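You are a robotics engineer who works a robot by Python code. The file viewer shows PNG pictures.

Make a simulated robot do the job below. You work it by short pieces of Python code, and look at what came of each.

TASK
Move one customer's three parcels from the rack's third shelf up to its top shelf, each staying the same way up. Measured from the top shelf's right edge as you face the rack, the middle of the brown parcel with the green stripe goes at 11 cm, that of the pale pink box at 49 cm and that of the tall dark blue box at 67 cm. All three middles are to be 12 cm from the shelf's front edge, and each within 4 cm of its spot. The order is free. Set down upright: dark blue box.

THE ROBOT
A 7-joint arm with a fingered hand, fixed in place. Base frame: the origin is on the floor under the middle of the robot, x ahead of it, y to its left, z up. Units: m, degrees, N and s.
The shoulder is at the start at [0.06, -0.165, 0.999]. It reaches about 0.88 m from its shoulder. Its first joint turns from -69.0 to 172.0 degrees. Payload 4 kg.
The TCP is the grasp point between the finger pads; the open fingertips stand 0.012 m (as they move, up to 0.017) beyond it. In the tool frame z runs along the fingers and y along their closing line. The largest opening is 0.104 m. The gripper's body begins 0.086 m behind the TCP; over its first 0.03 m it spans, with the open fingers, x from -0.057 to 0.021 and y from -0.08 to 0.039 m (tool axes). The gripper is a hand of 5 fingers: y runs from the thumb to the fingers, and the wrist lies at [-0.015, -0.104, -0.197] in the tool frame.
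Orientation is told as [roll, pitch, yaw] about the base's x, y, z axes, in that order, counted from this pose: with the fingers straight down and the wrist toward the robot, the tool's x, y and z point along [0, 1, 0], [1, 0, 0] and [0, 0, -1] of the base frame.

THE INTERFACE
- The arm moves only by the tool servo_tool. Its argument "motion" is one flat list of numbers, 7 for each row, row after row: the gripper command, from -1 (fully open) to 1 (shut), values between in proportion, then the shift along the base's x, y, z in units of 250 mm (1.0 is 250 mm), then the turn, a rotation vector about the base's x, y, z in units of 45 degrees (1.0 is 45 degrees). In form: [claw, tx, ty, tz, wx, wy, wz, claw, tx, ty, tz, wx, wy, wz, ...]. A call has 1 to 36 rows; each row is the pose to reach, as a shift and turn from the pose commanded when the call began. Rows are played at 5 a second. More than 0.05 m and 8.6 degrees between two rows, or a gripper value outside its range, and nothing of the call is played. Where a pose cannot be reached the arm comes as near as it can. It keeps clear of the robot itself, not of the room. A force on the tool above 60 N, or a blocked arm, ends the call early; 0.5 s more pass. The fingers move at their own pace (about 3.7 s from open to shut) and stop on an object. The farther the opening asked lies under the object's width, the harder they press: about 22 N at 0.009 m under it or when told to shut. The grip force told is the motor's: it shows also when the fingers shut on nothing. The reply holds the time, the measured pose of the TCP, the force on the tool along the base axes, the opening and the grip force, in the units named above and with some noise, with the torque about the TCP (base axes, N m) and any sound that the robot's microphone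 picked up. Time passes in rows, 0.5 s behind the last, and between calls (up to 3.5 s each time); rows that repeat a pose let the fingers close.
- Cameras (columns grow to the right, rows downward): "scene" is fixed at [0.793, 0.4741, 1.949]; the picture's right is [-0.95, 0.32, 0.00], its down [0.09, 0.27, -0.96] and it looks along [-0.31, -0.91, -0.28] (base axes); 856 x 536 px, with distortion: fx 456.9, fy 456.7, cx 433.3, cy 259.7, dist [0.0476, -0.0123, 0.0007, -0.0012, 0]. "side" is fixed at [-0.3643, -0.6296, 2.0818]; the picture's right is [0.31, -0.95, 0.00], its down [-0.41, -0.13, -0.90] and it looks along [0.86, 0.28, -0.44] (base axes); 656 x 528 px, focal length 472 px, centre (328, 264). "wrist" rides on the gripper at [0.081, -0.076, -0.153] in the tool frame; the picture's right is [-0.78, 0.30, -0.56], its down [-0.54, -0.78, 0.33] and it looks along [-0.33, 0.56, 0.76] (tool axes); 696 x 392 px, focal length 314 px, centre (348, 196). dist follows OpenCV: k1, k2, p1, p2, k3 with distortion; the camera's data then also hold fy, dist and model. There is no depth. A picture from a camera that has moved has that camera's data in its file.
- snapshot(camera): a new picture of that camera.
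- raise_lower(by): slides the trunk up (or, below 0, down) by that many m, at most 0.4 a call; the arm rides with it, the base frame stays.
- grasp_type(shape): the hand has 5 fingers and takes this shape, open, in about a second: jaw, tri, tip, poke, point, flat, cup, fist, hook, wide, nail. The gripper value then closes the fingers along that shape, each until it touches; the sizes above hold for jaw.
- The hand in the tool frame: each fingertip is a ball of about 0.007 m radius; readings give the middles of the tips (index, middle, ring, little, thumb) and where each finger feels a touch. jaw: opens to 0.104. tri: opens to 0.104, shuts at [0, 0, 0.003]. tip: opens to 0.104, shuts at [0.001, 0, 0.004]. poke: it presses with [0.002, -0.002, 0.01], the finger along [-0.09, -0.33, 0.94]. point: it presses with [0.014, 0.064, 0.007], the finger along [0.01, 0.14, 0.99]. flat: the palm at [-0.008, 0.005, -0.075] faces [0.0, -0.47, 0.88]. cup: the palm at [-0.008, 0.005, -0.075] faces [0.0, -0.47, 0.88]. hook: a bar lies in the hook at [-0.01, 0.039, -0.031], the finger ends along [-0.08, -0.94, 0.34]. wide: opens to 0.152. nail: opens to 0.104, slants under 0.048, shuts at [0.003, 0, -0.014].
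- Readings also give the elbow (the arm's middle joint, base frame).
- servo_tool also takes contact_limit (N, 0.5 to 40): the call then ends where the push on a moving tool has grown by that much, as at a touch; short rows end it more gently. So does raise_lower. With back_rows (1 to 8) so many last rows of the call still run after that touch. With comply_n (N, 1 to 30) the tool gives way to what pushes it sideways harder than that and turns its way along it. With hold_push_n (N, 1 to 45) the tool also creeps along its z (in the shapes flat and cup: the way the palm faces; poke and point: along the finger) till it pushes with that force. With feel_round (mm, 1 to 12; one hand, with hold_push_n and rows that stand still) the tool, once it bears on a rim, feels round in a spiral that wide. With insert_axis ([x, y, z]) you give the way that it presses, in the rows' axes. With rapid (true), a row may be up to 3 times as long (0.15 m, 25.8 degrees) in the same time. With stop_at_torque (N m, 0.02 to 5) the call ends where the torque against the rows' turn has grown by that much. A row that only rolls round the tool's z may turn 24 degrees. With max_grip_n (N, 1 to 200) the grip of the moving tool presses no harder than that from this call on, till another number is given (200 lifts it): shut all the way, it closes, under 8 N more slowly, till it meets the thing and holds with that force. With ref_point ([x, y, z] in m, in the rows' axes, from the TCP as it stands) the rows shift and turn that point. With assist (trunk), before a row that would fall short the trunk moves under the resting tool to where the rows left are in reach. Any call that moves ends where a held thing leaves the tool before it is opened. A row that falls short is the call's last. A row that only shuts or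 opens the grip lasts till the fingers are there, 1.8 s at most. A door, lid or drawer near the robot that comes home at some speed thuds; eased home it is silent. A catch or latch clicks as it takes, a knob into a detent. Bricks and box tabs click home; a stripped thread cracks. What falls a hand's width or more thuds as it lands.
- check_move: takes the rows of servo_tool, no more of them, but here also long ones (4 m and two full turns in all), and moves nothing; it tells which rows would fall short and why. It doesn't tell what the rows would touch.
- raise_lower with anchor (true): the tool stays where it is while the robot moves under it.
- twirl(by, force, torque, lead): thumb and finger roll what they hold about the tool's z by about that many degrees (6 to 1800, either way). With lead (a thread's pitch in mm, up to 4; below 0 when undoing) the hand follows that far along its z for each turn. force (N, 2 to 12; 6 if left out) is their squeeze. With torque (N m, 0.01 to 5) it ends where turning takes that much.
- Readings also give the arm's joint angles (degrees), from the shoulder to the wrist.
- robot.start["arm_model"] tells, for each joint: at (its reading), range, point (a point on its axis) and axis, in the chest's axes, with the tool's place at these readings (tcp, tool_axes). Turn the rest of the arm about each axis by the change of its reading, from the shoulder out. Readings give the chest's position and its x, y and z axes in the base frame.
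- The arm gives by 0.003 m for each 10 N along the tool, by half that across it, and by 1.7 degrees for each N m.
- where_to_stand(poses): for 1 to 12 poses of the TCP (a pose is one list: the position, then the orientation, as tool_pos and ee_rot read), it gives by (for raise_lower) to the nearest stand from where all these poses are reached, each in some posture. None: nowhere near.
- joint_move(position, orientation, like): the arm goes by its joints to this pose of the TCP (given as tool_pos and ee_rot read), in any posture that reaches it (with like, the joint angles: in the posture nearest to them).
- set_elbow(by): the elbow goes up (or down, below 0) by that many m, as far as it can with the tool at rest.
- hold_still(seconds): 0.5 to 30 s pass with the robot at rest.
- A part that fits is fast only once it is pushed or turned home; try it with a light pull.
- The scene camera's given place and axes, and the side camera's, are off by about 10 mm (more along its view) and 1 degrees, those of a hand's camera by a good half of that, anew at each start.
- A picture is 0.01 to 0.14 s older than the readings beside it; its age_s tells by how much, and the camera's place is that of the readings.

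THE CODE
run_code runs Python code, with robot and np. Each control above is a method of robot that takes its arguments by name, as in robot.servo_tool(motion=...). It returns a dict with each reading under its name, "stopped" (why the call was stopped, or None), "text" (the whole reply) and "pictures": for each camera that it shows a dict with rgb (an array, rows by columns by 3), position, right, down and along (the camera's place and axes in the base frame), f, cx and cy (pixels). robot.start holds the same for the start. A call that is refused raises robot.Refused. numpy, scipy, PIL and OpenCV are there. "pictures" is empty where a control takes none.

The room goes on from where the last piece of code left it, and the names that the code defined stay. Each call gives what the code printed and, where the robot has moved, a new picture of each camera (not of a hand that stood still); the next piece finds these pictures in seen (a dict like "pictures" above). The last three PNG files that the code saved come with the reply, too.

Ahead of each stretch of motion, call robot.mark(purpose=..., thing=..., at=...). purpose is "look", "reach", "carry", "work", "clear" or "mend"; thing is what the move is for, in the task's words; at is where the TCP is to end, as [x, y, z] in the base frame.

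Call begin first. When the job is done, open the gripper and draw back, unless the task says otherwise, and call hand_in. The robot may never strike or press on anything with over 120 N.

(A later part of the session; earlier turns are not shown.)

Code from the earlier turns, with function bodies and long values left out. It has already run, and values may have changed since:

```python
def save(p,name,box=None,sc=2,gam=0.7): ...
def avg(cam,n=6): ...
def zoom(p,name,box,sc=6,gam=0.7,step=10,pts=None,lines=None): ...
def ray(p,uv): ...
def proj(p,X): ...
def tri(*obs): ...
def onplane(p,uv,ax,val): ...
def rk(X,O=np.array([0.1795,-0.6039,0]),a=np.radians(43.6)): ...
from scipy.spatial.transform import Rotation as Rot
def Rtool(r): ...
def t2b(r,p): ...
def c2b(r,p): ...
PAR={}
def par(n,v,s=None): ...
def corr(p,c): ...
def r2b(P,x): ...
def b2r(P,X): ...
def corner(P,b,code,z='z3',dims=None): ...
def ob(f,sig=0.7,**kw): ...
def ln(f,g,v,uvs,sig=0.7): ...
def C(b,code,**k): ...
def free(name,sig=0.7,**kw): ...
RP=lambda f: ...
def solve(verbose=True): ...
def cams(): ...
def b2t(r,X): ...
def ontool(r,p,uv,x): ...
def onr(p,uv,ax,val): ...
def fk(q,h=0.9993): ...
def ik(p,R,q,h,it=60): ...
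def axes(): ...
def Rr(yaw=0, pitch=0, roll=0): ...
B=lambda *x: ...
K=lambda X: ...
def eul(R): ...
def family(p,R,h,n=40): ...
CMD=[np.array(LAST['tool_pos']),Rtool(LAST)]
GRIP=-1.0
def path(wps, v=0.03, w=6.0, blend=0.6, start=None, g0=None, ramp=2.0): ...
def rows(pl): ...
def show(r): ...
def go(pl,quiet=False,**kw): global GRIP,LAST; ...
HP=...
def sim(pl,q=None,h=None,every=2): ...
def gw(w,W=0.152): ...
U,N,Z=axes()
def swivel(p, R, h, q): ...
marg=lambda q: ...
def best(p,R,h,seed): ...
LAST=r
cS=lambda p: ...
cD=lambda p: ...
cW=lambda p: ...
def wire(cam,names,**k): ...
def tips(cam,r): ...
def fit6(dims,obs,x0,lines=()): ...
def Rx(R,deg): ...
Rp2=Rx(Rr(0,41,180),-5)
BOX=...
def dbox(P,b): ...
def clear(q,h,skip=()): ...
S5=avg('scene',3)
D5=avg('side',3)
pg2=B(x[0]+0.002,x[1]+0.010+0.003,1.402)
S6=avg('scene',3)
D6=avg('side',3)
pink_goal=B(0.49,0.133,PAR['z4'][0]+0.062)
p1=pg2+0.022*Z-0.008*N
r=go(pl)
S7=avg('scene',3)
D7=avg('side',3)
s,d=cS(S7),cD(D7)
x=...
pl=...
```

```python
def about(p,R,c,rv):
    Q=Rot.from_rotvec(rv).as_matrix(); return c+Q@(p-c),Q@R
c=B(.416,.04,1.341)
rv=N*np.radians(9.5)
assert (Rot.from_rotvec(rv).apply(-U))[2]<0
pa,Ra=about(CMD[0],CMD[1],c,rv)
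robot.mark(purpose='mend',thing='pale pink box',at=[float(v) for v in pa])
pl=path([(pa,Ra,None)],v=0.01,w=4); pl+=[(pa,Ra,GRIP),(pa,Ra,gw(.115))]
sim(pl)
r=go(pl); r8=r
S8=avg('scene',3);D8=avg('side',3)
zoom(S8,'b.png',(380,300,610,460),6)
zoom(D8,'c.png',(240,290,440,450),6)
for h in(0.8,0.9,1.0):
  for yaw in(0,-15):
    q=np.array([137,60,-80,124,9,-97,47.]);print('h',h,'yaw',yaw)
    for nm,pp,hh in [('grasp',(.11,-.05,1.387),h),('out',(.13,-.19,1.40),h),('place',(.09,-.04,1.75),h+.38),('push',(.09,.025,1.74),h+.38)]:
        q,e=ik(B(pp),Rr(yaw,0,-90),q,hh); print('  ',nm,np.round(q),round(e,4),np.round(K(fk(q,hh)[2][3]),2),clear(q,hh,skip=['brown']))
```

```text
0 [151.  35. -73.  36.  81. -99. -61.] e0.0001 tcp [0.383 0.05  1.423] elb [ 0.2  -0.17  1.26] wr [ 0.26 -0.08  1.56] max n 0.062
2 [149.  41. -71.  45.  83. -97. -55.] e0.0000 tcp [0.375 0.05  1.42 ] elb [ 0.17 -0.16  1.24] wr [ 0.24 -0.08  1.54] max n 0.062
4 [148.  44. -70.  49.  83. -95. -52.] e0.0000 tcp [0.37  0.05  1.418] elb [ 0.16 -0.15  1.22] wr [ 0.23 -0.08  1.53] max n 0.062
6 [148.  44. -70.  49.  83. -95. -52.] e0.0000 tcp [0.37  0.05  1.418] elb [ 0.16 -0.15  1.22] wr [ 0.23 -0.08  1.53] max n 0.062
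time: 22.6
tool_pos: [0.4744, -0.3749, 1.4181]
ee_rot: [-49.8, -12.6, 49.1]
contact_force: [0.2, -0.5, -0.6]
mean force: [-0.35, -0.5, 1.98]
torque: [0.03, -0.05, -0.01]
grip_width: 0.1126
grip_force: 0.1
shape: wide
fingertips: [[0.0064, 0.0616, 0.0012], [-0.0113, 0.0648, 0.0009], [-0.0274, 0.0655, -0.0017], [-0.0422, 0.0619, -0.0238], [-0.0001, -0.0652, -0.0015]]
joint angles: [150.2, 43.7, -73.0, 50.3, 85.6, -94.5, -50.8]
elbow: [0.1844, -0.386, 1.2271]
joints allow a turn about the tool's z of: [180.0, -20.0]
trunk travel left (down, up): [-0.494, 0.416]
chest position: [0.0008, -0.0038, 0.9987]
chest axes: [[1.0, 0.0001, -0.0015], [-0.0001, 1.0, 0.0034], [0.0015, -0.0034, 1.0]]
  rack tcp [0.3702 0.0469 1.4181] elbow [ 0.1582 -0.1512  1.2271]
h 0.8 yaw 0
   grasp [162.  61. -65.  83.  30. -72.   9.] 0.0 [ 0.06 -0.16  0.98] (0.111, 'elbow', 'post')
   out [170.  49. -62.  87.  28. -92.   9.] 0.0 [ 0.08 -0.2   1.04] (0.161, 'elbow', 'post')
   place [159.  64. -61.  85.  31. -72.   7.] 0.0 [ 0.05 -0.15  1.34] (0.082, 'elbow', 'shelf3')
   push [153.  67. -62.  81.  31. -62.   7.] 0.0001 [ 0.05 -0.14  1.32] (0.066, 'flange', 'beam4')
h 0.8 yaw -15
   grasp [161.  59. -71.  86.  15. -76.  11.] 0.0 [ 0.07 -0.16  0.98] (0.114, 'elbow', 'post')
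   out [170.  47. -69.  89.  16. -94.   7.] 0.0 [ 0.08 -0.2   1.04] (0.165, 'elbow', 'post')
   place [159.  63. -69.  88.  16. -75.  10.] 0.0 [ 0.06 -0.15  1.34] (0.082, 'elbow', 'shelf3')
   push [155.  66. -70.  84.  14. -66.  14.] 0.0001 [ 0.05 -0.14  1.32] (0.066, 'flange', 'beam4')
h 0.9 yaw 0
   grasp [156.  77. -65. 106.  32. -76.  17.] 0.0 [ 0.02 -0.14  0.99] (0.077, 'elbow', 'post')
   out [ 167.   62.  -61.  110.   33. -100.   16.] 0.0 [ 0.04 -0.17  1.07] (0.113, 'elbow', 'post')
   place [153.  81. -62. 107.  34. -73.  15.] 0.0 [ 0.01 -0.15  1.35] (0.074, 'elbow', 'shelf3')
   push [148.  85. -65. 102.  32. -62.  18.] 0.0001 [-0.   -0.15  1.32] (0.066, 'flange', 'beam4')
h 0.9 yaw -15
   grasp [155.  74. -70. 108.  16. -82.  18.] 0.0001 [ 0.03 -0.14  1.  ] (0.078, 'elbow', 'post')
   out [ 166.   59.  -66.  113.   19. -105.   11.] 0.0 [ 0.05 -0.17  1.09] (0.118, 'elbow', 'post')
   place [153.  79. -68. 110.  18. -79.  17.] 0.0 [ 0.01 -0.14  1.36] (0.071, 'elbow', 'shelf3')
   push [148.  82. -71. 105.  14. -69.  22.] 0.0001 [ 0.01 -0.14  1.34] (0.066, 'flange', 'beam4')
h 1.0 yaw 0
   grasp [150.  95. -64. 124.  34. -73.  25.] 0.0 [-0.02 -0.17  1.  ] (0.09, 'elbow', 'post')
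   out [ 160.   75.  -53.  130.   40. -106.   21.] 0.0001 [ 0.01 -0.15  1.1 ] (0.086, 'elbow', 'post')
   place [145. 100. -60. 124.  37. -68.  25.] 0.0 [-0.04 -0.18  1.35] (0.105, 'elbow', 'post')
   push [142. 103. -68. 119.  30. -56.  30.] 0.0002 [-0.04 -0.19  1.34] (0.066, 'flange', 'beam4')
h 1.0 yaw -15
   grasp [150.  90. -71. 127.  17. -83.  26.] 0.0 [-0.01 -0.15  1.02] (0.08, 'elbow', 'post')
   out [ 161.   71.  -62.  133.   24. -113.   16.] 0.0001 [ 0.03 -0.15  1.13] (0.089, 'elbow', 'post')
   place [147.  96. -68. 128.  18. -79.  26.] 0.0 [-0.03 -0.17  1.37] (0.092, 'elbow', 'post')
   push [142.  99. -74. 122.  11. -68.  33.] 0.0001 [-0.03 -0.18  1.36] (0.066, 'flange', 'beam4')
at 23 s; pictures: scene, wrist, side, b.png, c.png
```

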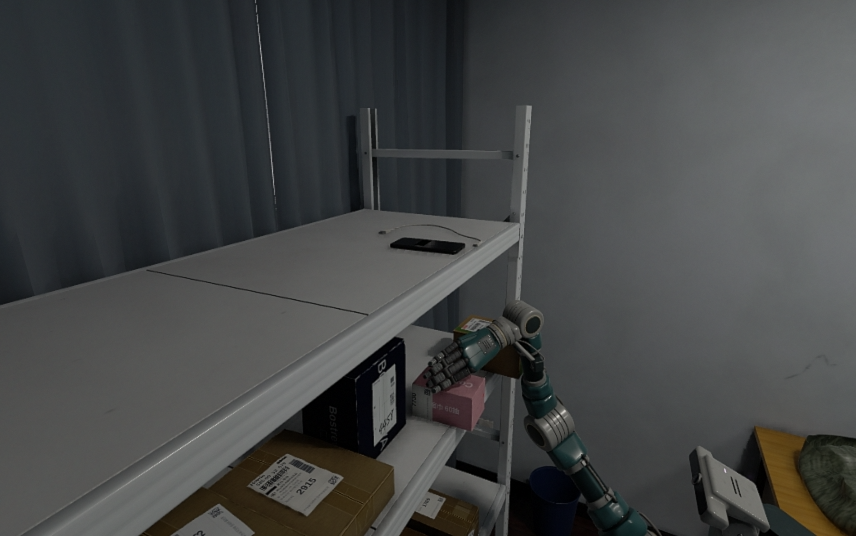

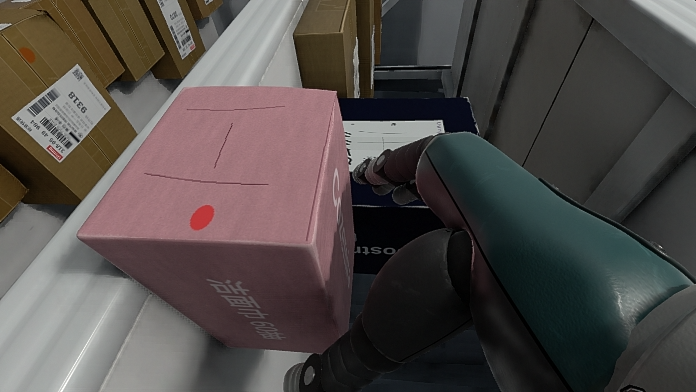

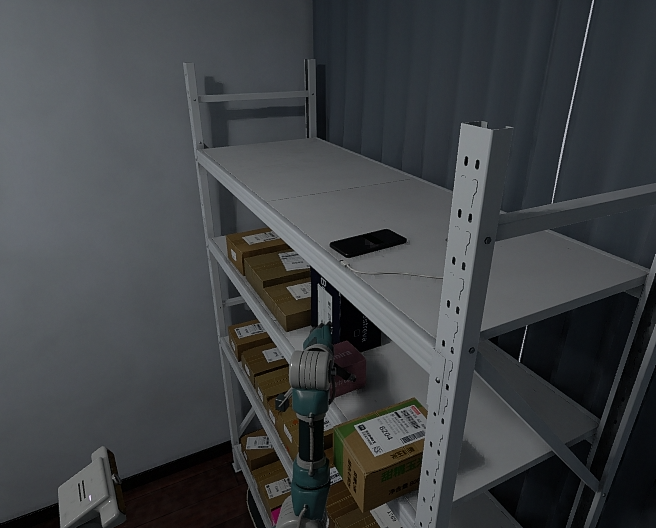

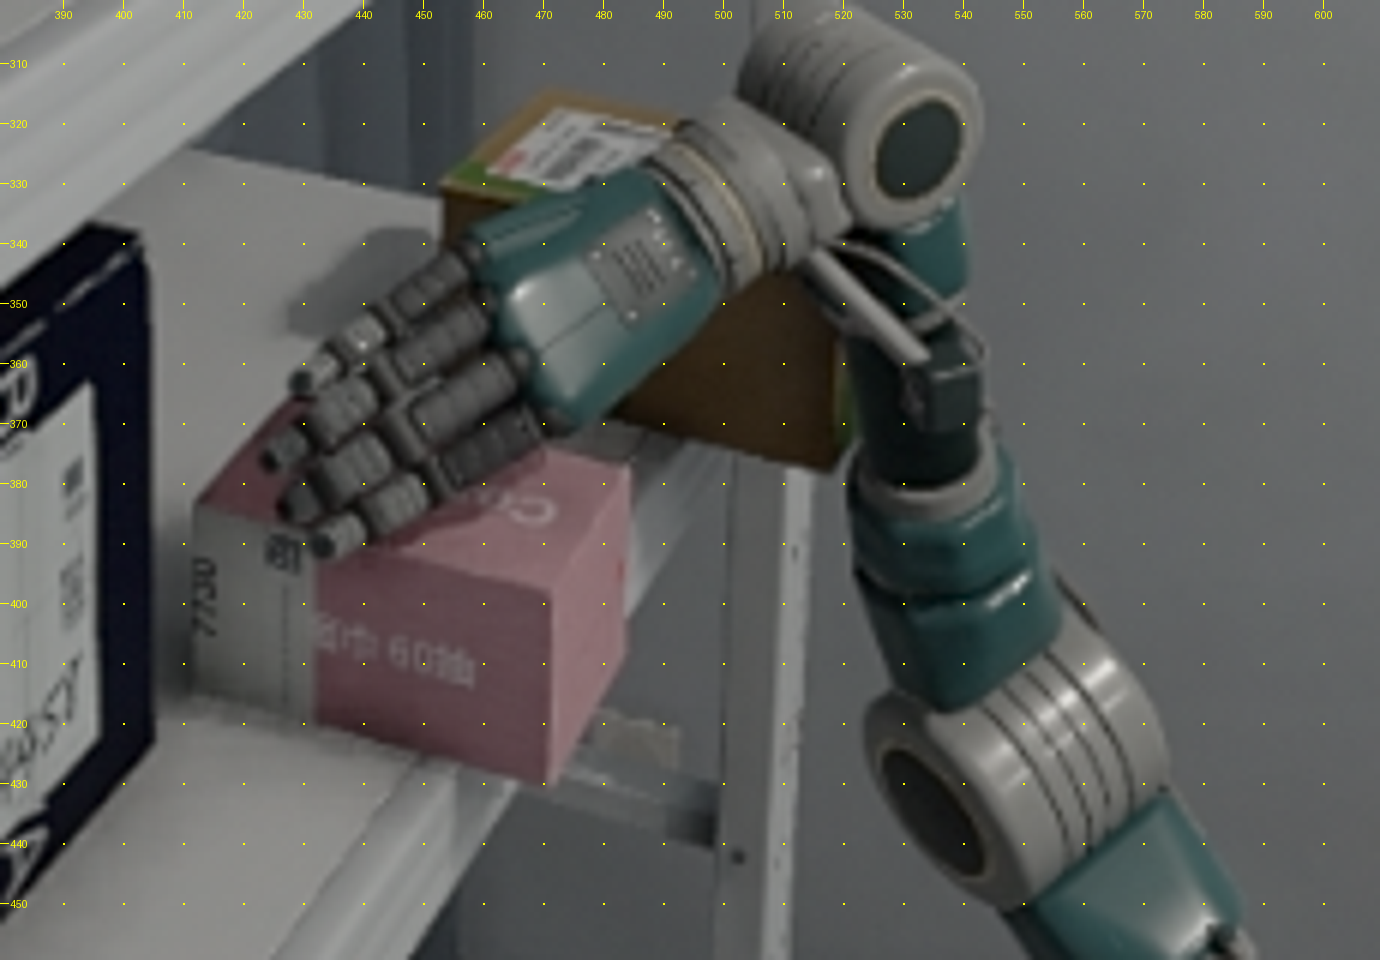

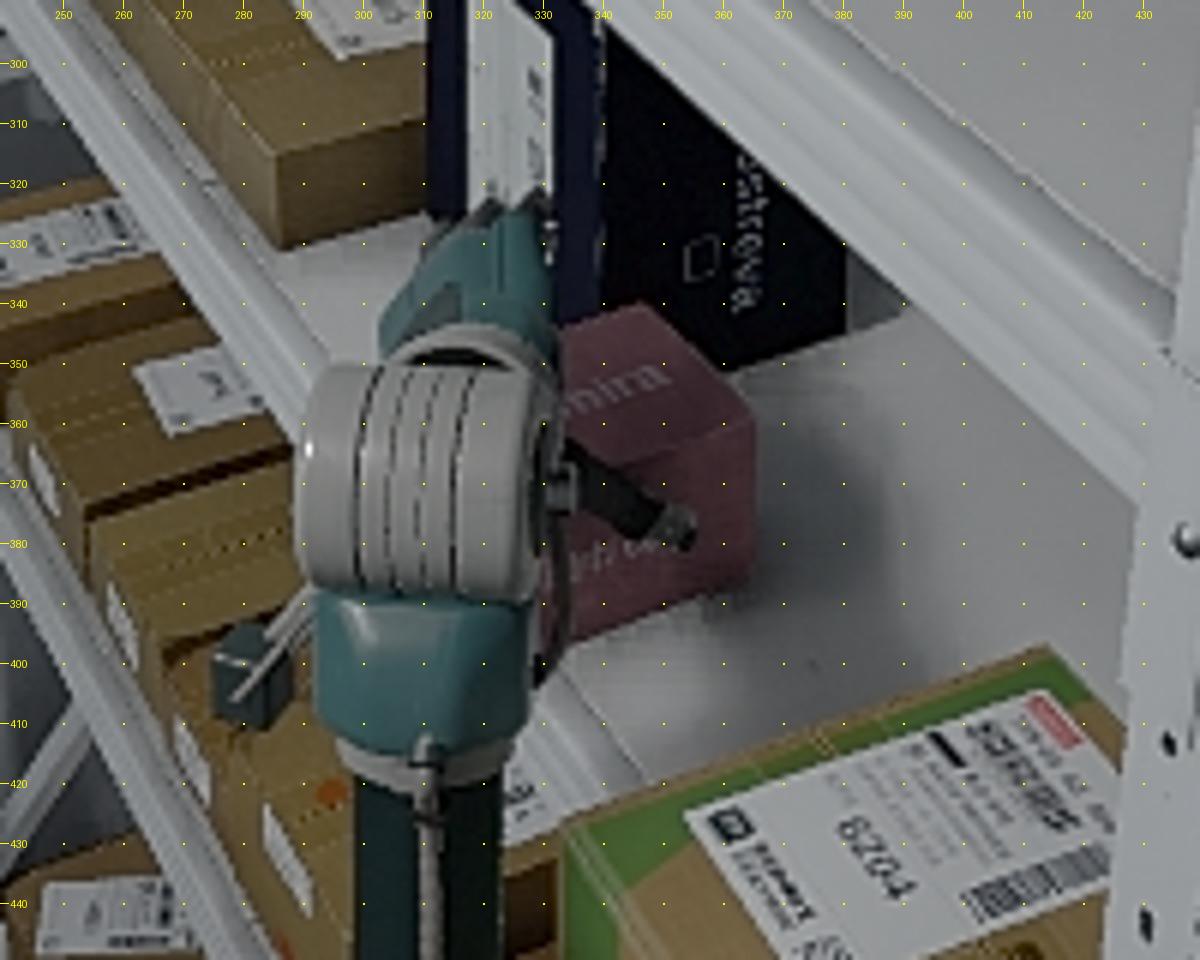

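```python
BOX['shelf2']=([0,0,0.8],[1.4,.5,0.98])
def sim(pl,q=None,h=None,every=3,skip=()):
    q=np.array(LAST['joint angles'] if q is None else q,float); h=LAST['chest position'][2] if h is None else h
    worst=9
    for i,(p,R,g) in enumerate(pl):
        q,e=ik(p,R,q,h); c=clear(q,h,skip); worst=min(worst,c[0])
        if i%every==0 or i==len(pl)-1 or e>1e-3:
            pts=np.array([K(p+R@x) for x in HP])
            hc=sorted((round(float(dbox(pts[:6],b).min()),3),n) for n,b in BOX.items() if n not in skip)[0]
            print(i,np.round(q),'e%.4f'%e,'tcp',np.round(K(p),3),'elb',np.round(K(fk(q,h)[2][3]),2),c,hc)
    return worst
Rb=Rr(-1.3,0,-90)
bg=B(0.1145,-0.052,1.3928); pre=bg-0.05*N
pl=path([(B(.36,-0.05,1.435),Rr(3,32,-160),gw(.12)),(B(.24,-0.135,1.41),Rr(0,15,-122),gw(.128)),(pre-0.02*N,Rb,gw(.128)),(pre,Rb,gw(.128))],v=0.03,w=6.5)
w=sim(pl); cm=robot.check_move(motion=rows(pl))['text']; print(cm)
if w>0.01 and cm.startswith('every'):
    robot.mark(purpose='reach',thing='brown parcel with the green stripe',at=[float(v) for v in bg])
    r=go(pl); r9=r
    S9=avg('scene',3);W9=avg('wrist',3);D9=avg('side',3)
    zoom(W9,'a.png',(0,0,696,392),2.4,step=20,lines=wire(cW(W9),['brown']))
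    zoom(S9,'b.png',(390,290,620,450),6,pts=tips(cS(S9),r))
    zoom(D9,'c.png',(240,320,450,528),5,pts=tips(cD(D9),r))
```

```text
0 [150.  45. -73.  52.  85. -94. -50.] e0.0001 tcp [0.37  0.043 1.419] elb [ 0.15 -0.15  1.22] (0.014, 'fore', 'brown') (0.045, 'blue')
3 [155.  47. -75.  72.  78. -97. -31.] e0.0000 tcp [ 0.361 -0.032  1.432] elb [ 0.13 -0.16  1.22] (0.065, 'fore', 'brown') (0.083, 'shelf3')
6 [159.  55. -74.  91.  71. -98. -14.] e0.0000 tcp [ 0.319 -0.079  1.426] elb [ 0.09 -0.16  1.2 ] (0.096, 'fore', 'brown') (0.079, 'brown')
9 [ 163.   62.  -73.  108.   62. -100.    1.] e0.0000 tcp [ 0.267 -0.116  1.416] elb [ 0.05 -0.16  1.17] (0.106, 'elbow', 'post') (0.08, 'brown')
12 [ 166.   70.  -70.  119.   52. -100.   11.] e0.0000 tcp [ 0.208 -0.132  1.406] elb [ 0.02 -0.16  1.13] (0.091, 'elbow', 'post') (0.083, 'brown')
15 [165.  82. -68. 126.  42. -93.  18.] e0.0000 tcp [ 0.143 -0.125  1.397] elb [-0.   -0.15  1.07] (0.081, 'elbow', 'post') (0.073, 'brown')
18 [163.  89. -70. 127.  36. -86.  23.] e0.0001 tcp [ 0.115 -0.102  1.393] elb [-0.01 -0.16  1.03] (0.082, 'elbow', 'post') (0.052, 'brown')
every row is in reach
fingertips at the last pose, as now bent (base frame): [[0.192, -0.446, 1.455], [0.18, -0.458, 1.457], [0.166, -0.467, 1.458], [0.14, -0.463, 1.455], [0.186, -0.449, 1.328]]
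time: 27.5
tool_pos: [0.1862, -0.4502, 1.3922]
ee_rot: [-159.9, -89.9, 113.7]
contact_force: [-0.4, -0.7, 0.5]
torque: [0.0, 0.0, -0.01]
grip_width: 0.1264
grip_force: 0.1
shape: wide
fingertips: [[0.0059, 0.0712, -0.0036], [-0.0109, 0.0704, -0.0026], [-0.0277, 0.0722, -0.0073], [-0.0434, 0.0672, -0.0263], [0.0003, -0.0711, -0.0049]]
joint angles: [148.7, 87.1, -53.6, 127.8, 36.0, -87.5, 22.5]
elbow: [0.065, -0.5035, 1.0329]
joints allow a turn about the tool's z of: [40.0, -90.0]
trunk travel left (down, up): [-0.494, 0.416]
chest position: [-0.0016, -0.0039, 0.9976]
chest axes: [[1.0, 0.0, -0.0001], [0.0, 1.0, 0.0037], [0.0001, -0.0037, 1.0]]
  rack tcp [ 0.1138 -0.1047  1.3922] elbow [-0.0093 -0.1533  1.0329]
at 28 s; pictures: scene, wrist, side, a.png, b.png, c.png
```

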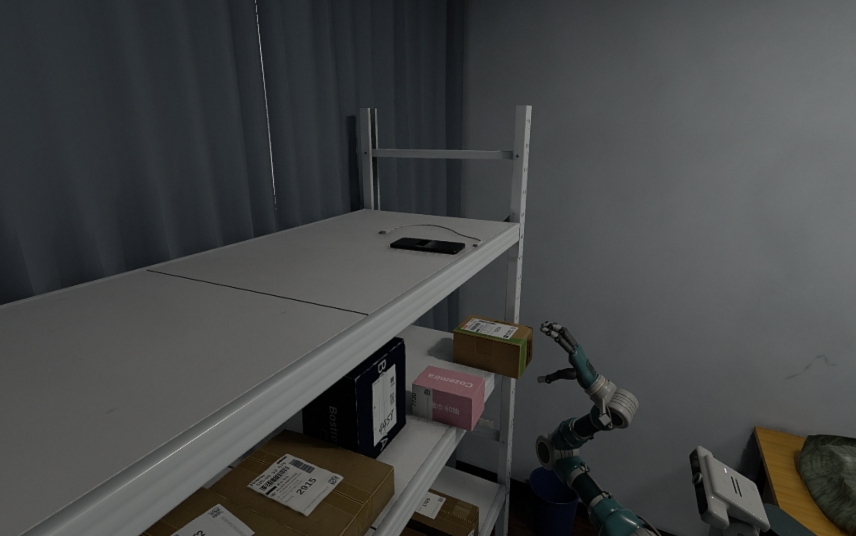

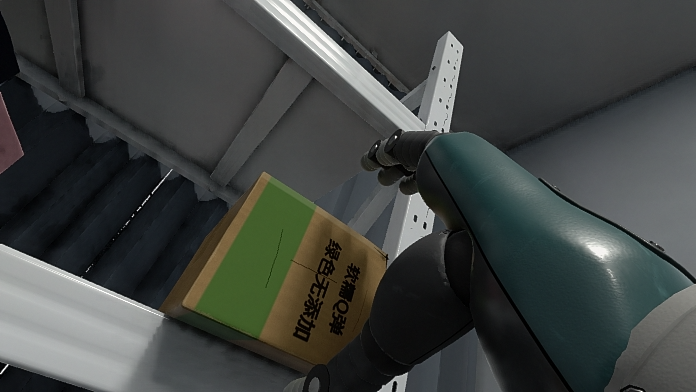

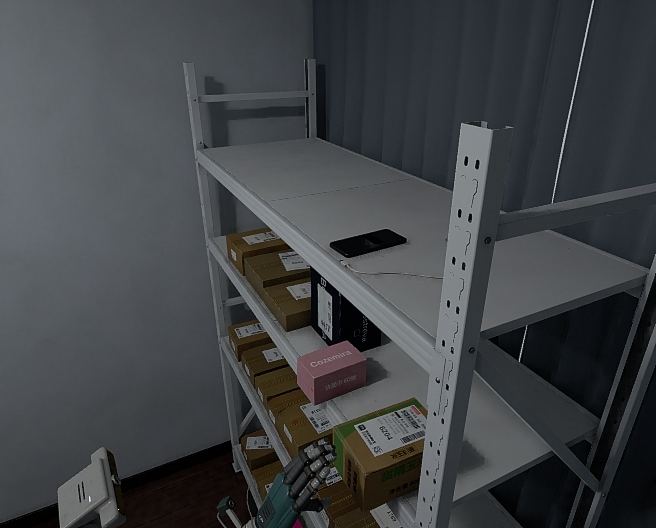

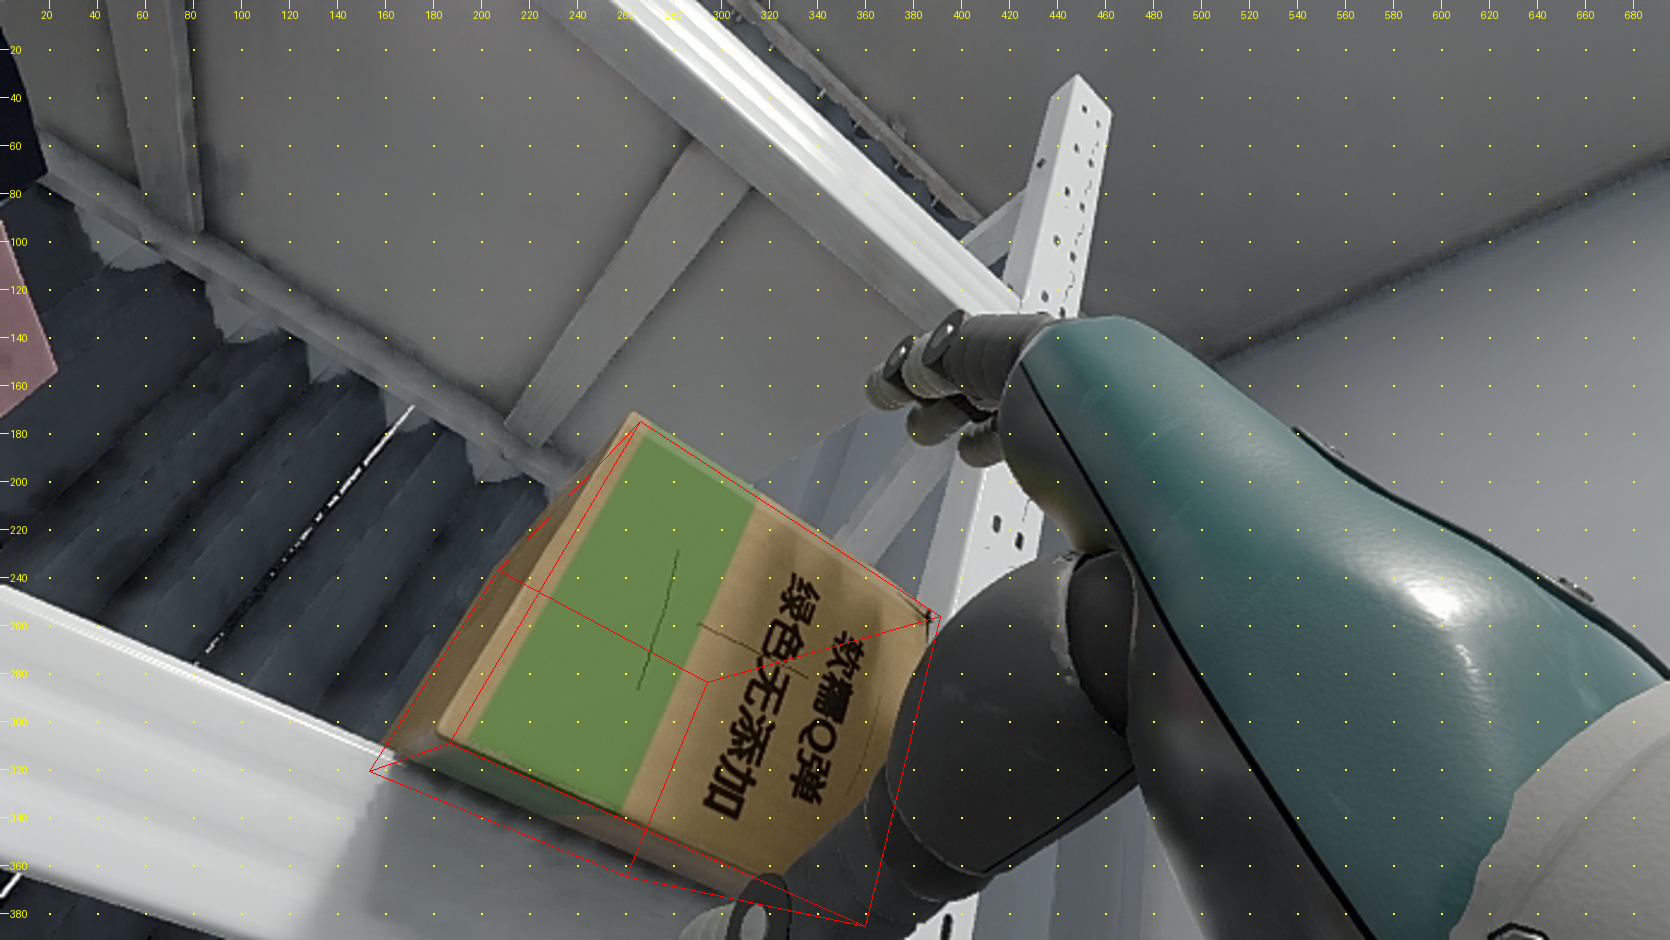

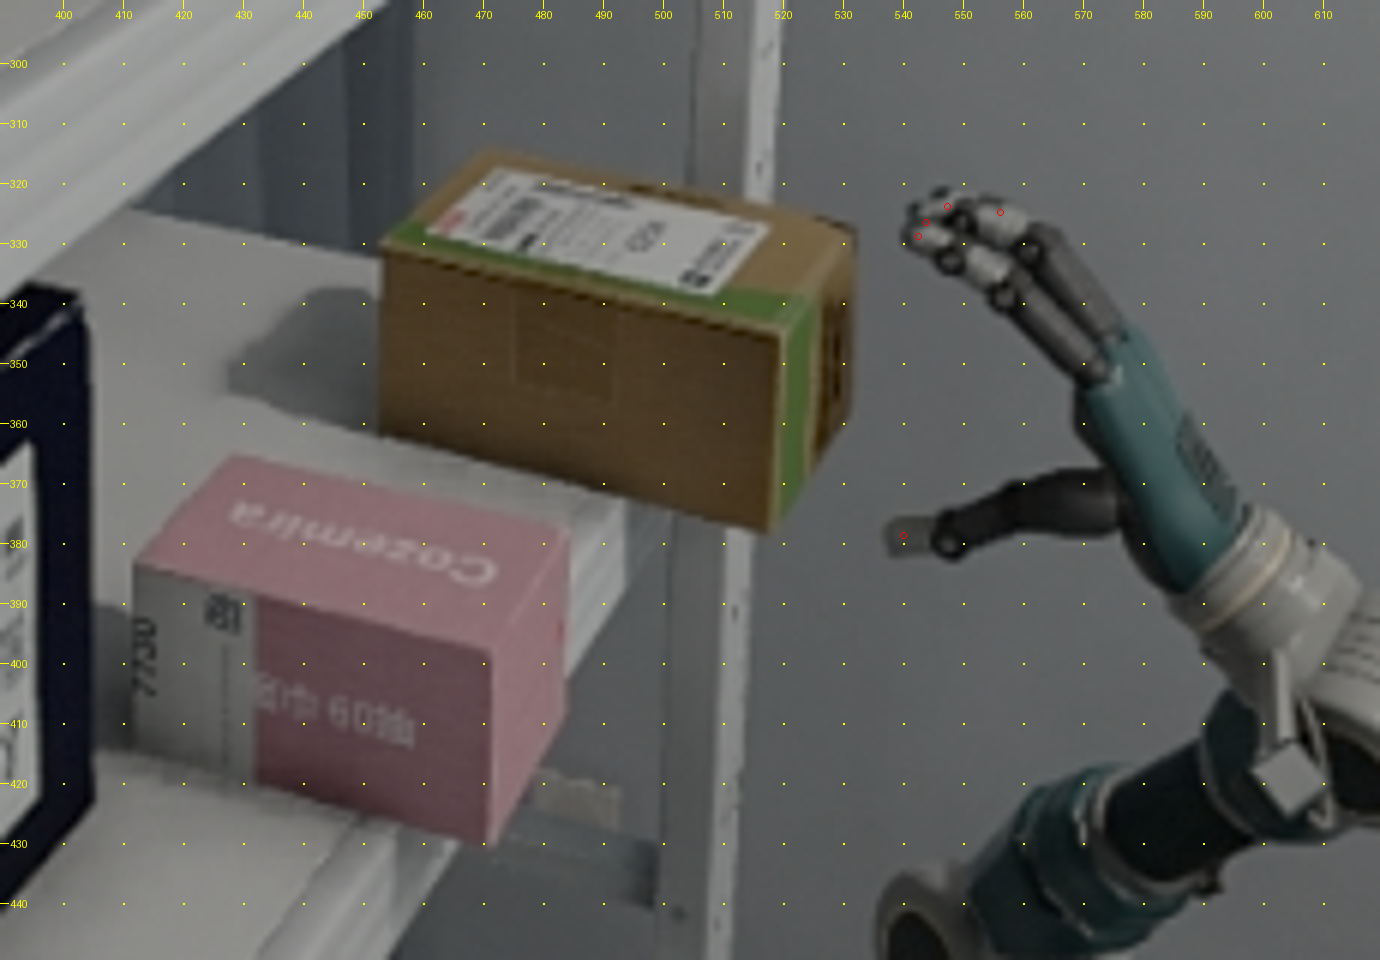

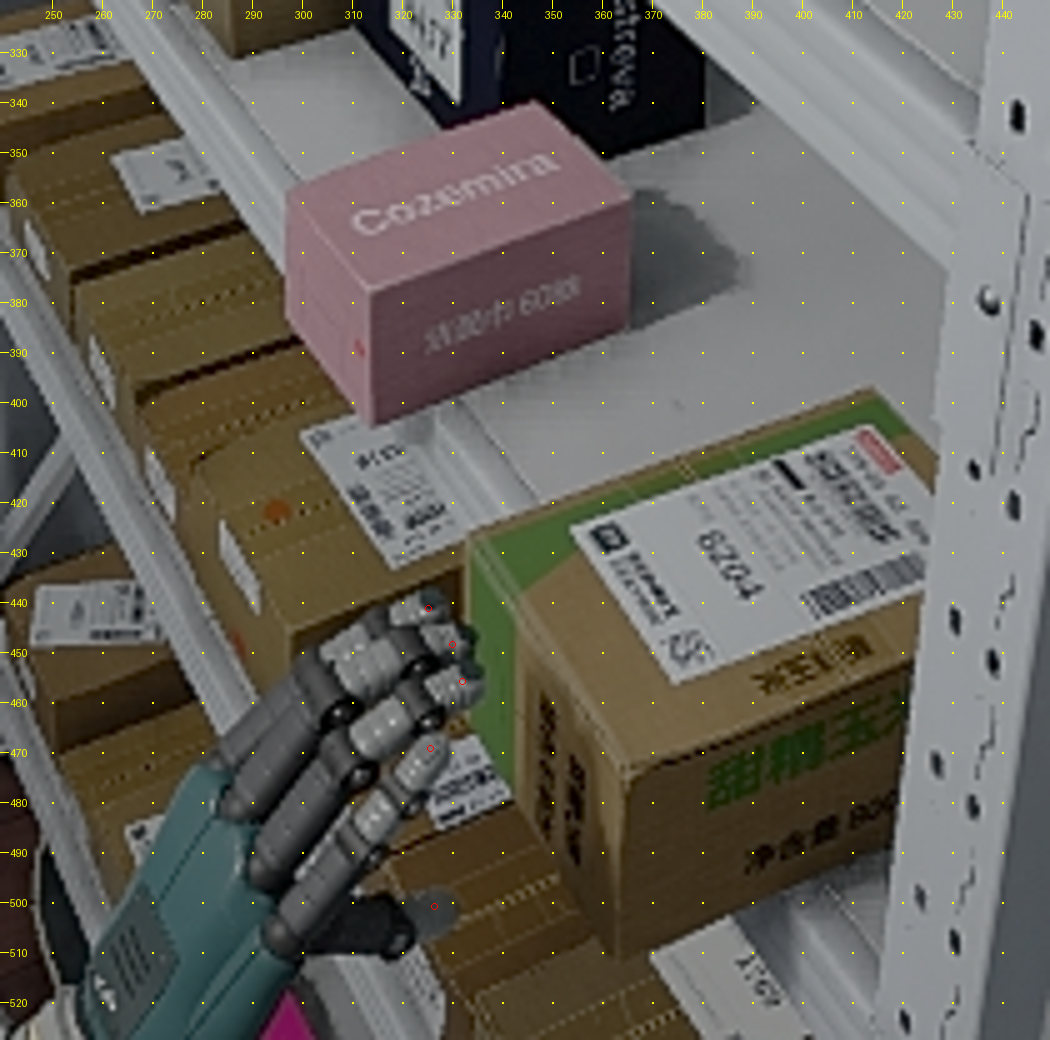

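```python
bg=B(0.117,-0.052,1.3932)
pl=path([(bg,Rb,gw(.128))],v=0.018)
pl+=[(bg,Rb,gw(.128)),(bg,Rb,gw(.07))]+[(bg,Rb,gw(.07))]*2
r=go(pl); r10=r
brown_goal=B(0.095,-0.045,PAR['z4'][0]+0.053)
robot.mark(purpose='carry',thing='brown parcel with the green stripe',at=[float(v) for v in brown_goal])
pl=path([(bg+0.022*Z-0.005*N,Rb,None)],v=0.010); pl+=[pl[-1]]*3
r=go(pl); r11=r
S11=avg('scene',3);W11=avg('wrist',3);D11=avg('side',3)
zoom(S11,'b.png',(400,280,630,440),6)
zoom(D11,'c.png',(260,340,450,528),5)
```

```text
time: 30.9
tool_pos: [0.2235, -0.483, 1.3916]
ee_rot: [-44.8, -89.6, -1.4]
contact_force: [-0.4, 0.6, 0.7]
mean force: [-0.61, 0.87, 0.13]
torque: [0.16, 0.24, 0.05]
grip_width: 0.0964
grip_force: 16.6
shape: wide
fingertips: [[0.0055, 0.0497, 0.0045], [-0.0119, 0.0501, 0.0036], [-0.028, 0.0488, -0.0006], [-0.0427, 0.0507, -0.0146], [-0.0001, -0.062, 0.0015]]
touch: [[0.0073, 0.0439, -0.0129], [-0.0111, 0.0442, 0.0035], [-0.028, 0.0438, -0.0001], [-0.0429, 0.0442, -0.0137], [0.0009, -0.0515, -0.0126]]
joint angles: [143.5, 91.2, -56.9, 124.4, 32.6, -77.5, 25.3]
elbow: [0.0573, -0.5049, 1.0124]
joints allow a turn about the tool's z of: [60.0, -110.0]
trunk travel left (down, up): [-0.494, 0.416]
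chest position: [-0.0015, -0.0042, 0.9975]
chest axes: [[1.0, 0.0, -0.0002], [0.0, 1.0, 0.004], [0.0002, -0.004, 1.0]]
  rack tcp [ 0.1168 -0.0552  1.3916] elbow [-0.0158 -0.1578  1.0124]
time: 33.6
tool_pos: [0.2208, -0.4785, 1.4155]
ee_rot: [35.2, -89.7, -81.1]
contact_force: [-0.1, 0.0, -8.5]
mean force: [0.05, -0.01, -8.23]
torque: [0.52, 0.41, 0.03]
grip_width: 0.097
grip_force: 22.4
shape: wide
fingertips: [[0.0059, 0.0476, 0.0042], [-0.0113, 0.0488, 0.0052], [-0.0274, 0.0479, 0.0002], [-0.0431, 0.049, -0.015], [0.0, -0.0596, 0.0012]]
touch: [[0.006, 0.0428, -0.0039], [-0.0111, 0.0408, 0.0044], [-0.0273, 0.0427, -0.0006], -, [0.0013, -0.0519, -0.0138]]
joint angles: [144.2, 86.1, -55.0, 120.8, 32.0, -80.3, 22.8]
elbow: [0.0752, -0.5012, 1.0383]
joints allow a turn about the tool's z of: [60.0, -100.0]
trunk travel left (down, up): [-0.494, 0.416]
chest position: [0.0015, -0.0059, 0.9982]
chest axes: [[1.0, 0.0, -0.0008], [0.0, 1.0, 0.0049], [0.0008, -0.0049, 1.0]]
  rack tcp [ 0.1181 -0.0603  1.4155] elbow [-0.0005 -0.1477  1.0383]
at 34 s; pictures: scene, wrist, side, b.png, c.png
```

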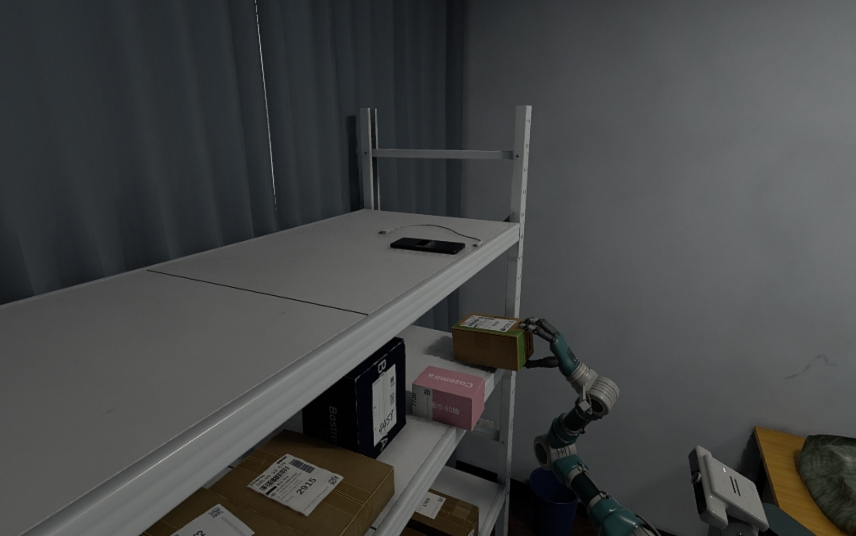

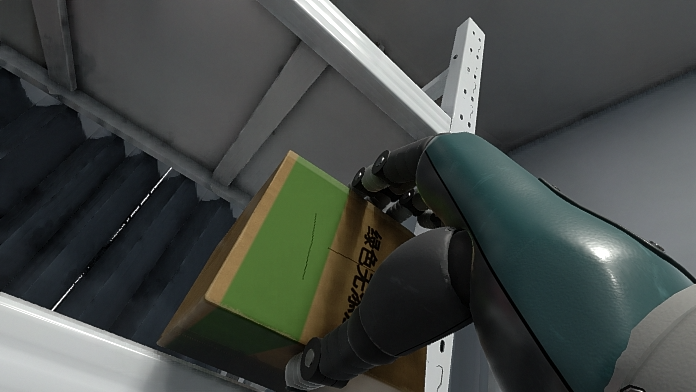

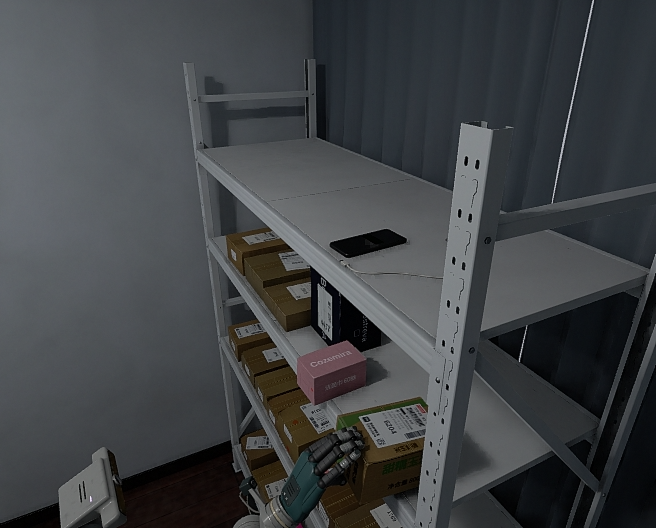

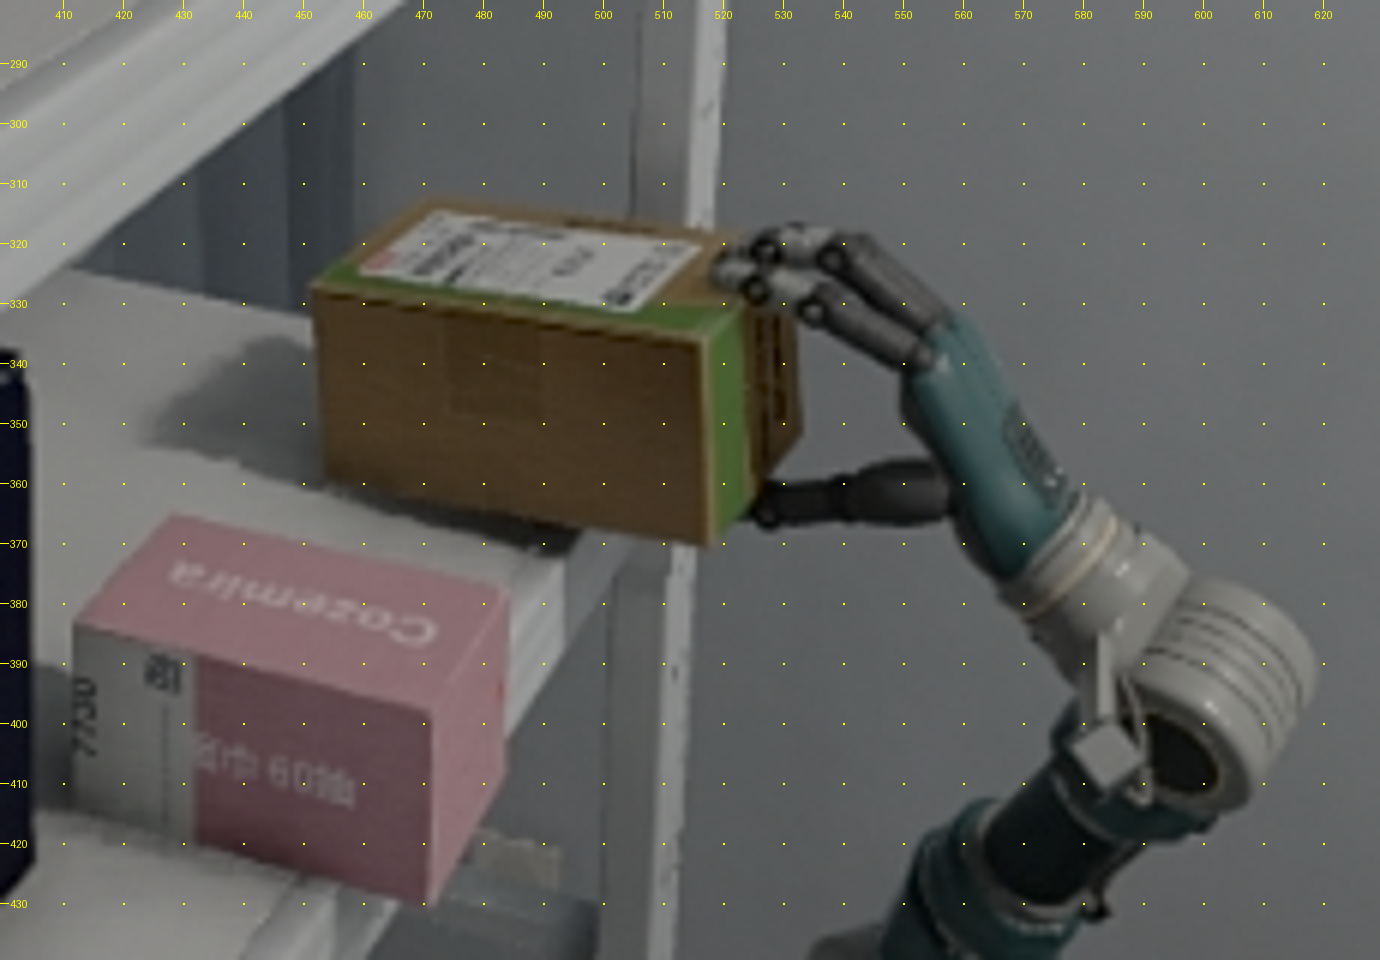

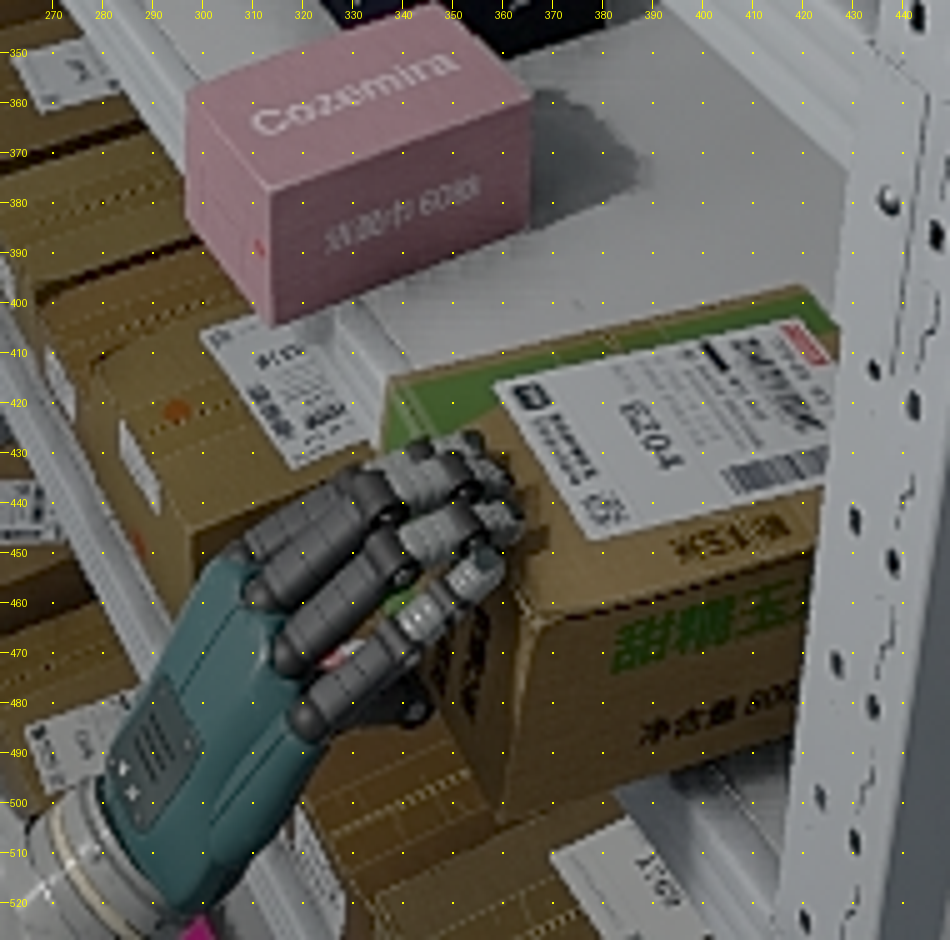

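```python
s,d=cS(S11),cD(D11)
x=fit6(PAR['brownD'],[(s,'TBL',(451,327)),(s,'TFL',(517.5,336)),(s,'BFL',(518,370.5)),(s,'BBL',(453.5,359)),(s,'TBR',(470.5,312.7)),(d,'TFL',(336.7,414.5)),(d,'TBL',(419.5,396.3)),(d,'TFR',(366,463.5)),(d,'BFR',(360.5,504))],[.11,.02,1.39])
Rb2=Rr(3,-11,-90)
pl=path([(B(.122,-.062,1.42),Rb2,None)],v=0.012,w=3); pl+=[pl[-1]]*2
r=go(pl); r12=r
S12=avg('scene',3);W12=avg('wrist',3);D12=avg('side',3)
zoom(W11,'a.png',(140,130,440,392),3.5,step=20)
zoom(W12,'b.png',(140,130,440,392),3.5,step=20)
zoom(S12,'c.png',(400,280,630,440),6)
```

```text
centre [0.1075 0.0239 1.3998] rot(u,n,z) [-5.4043 -0.7564  3.9433] rms 0.48879921895543027
  BFL [ 0.1728 -0.0662  1.3624]
  BFR [ 0.056  -0.0743  1.3613]
  BBL [0.1605 0.1133 1.3453]
  BBR [0.0437 0.1052 1.3442]
time: 35.5
tool_pos: [0.2222, -0.4715, 1.42]
ee_rot: [-179.5, -79.1, 137.7]
contact_force: [0.1, -0.4, -8.5]
mean force: [-0.2, 0.17, -8.75]
torque: [0.52, 0.48, 0.01]
grip_width: 0.0977
grip_force: 21.8
shape: wide
fingertips: [[0.0056, 0.047, 0.0053], [-0.0113, 0.0488, 0.0052], [-0.0277, 0.0471, 0.0013], [-0.0431, 0.049, -0.015], [0.0, -0.0596, 0.0012]]
touch: [[0.0059, 0.0436, -0.0031], [-0.0106, 0.042, 0.004], [-0.0279, 0.0421, -0.0003], -, [0.0007, -0.0533, -0.0108]]
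joint angles: [141.1, 94.5, -57.0, 124.0, 29.9, -61.9, 30.3]
elbow: [0.0438, -0.5048, 0.9978]
joints allow a turn about the tool's z of: [70.0, -120.0]
trunk travel left (down, up): [-0.494, 0.416]
chest position: [0.0014, -0.0059, 0.9982]
chest axes: [[1.0, 0.0, -0.0007], [0.0, 1.0, 0.0049], [0.0007, -0.0049, 1.0]]
  rack tcp [ 0.1241 -0.0642  1.42  ] elbow [-0.0252 -0.1674  0.9978]
at 35 s; pictures: scene, wrist, side, a.png, b.png, c.png
```

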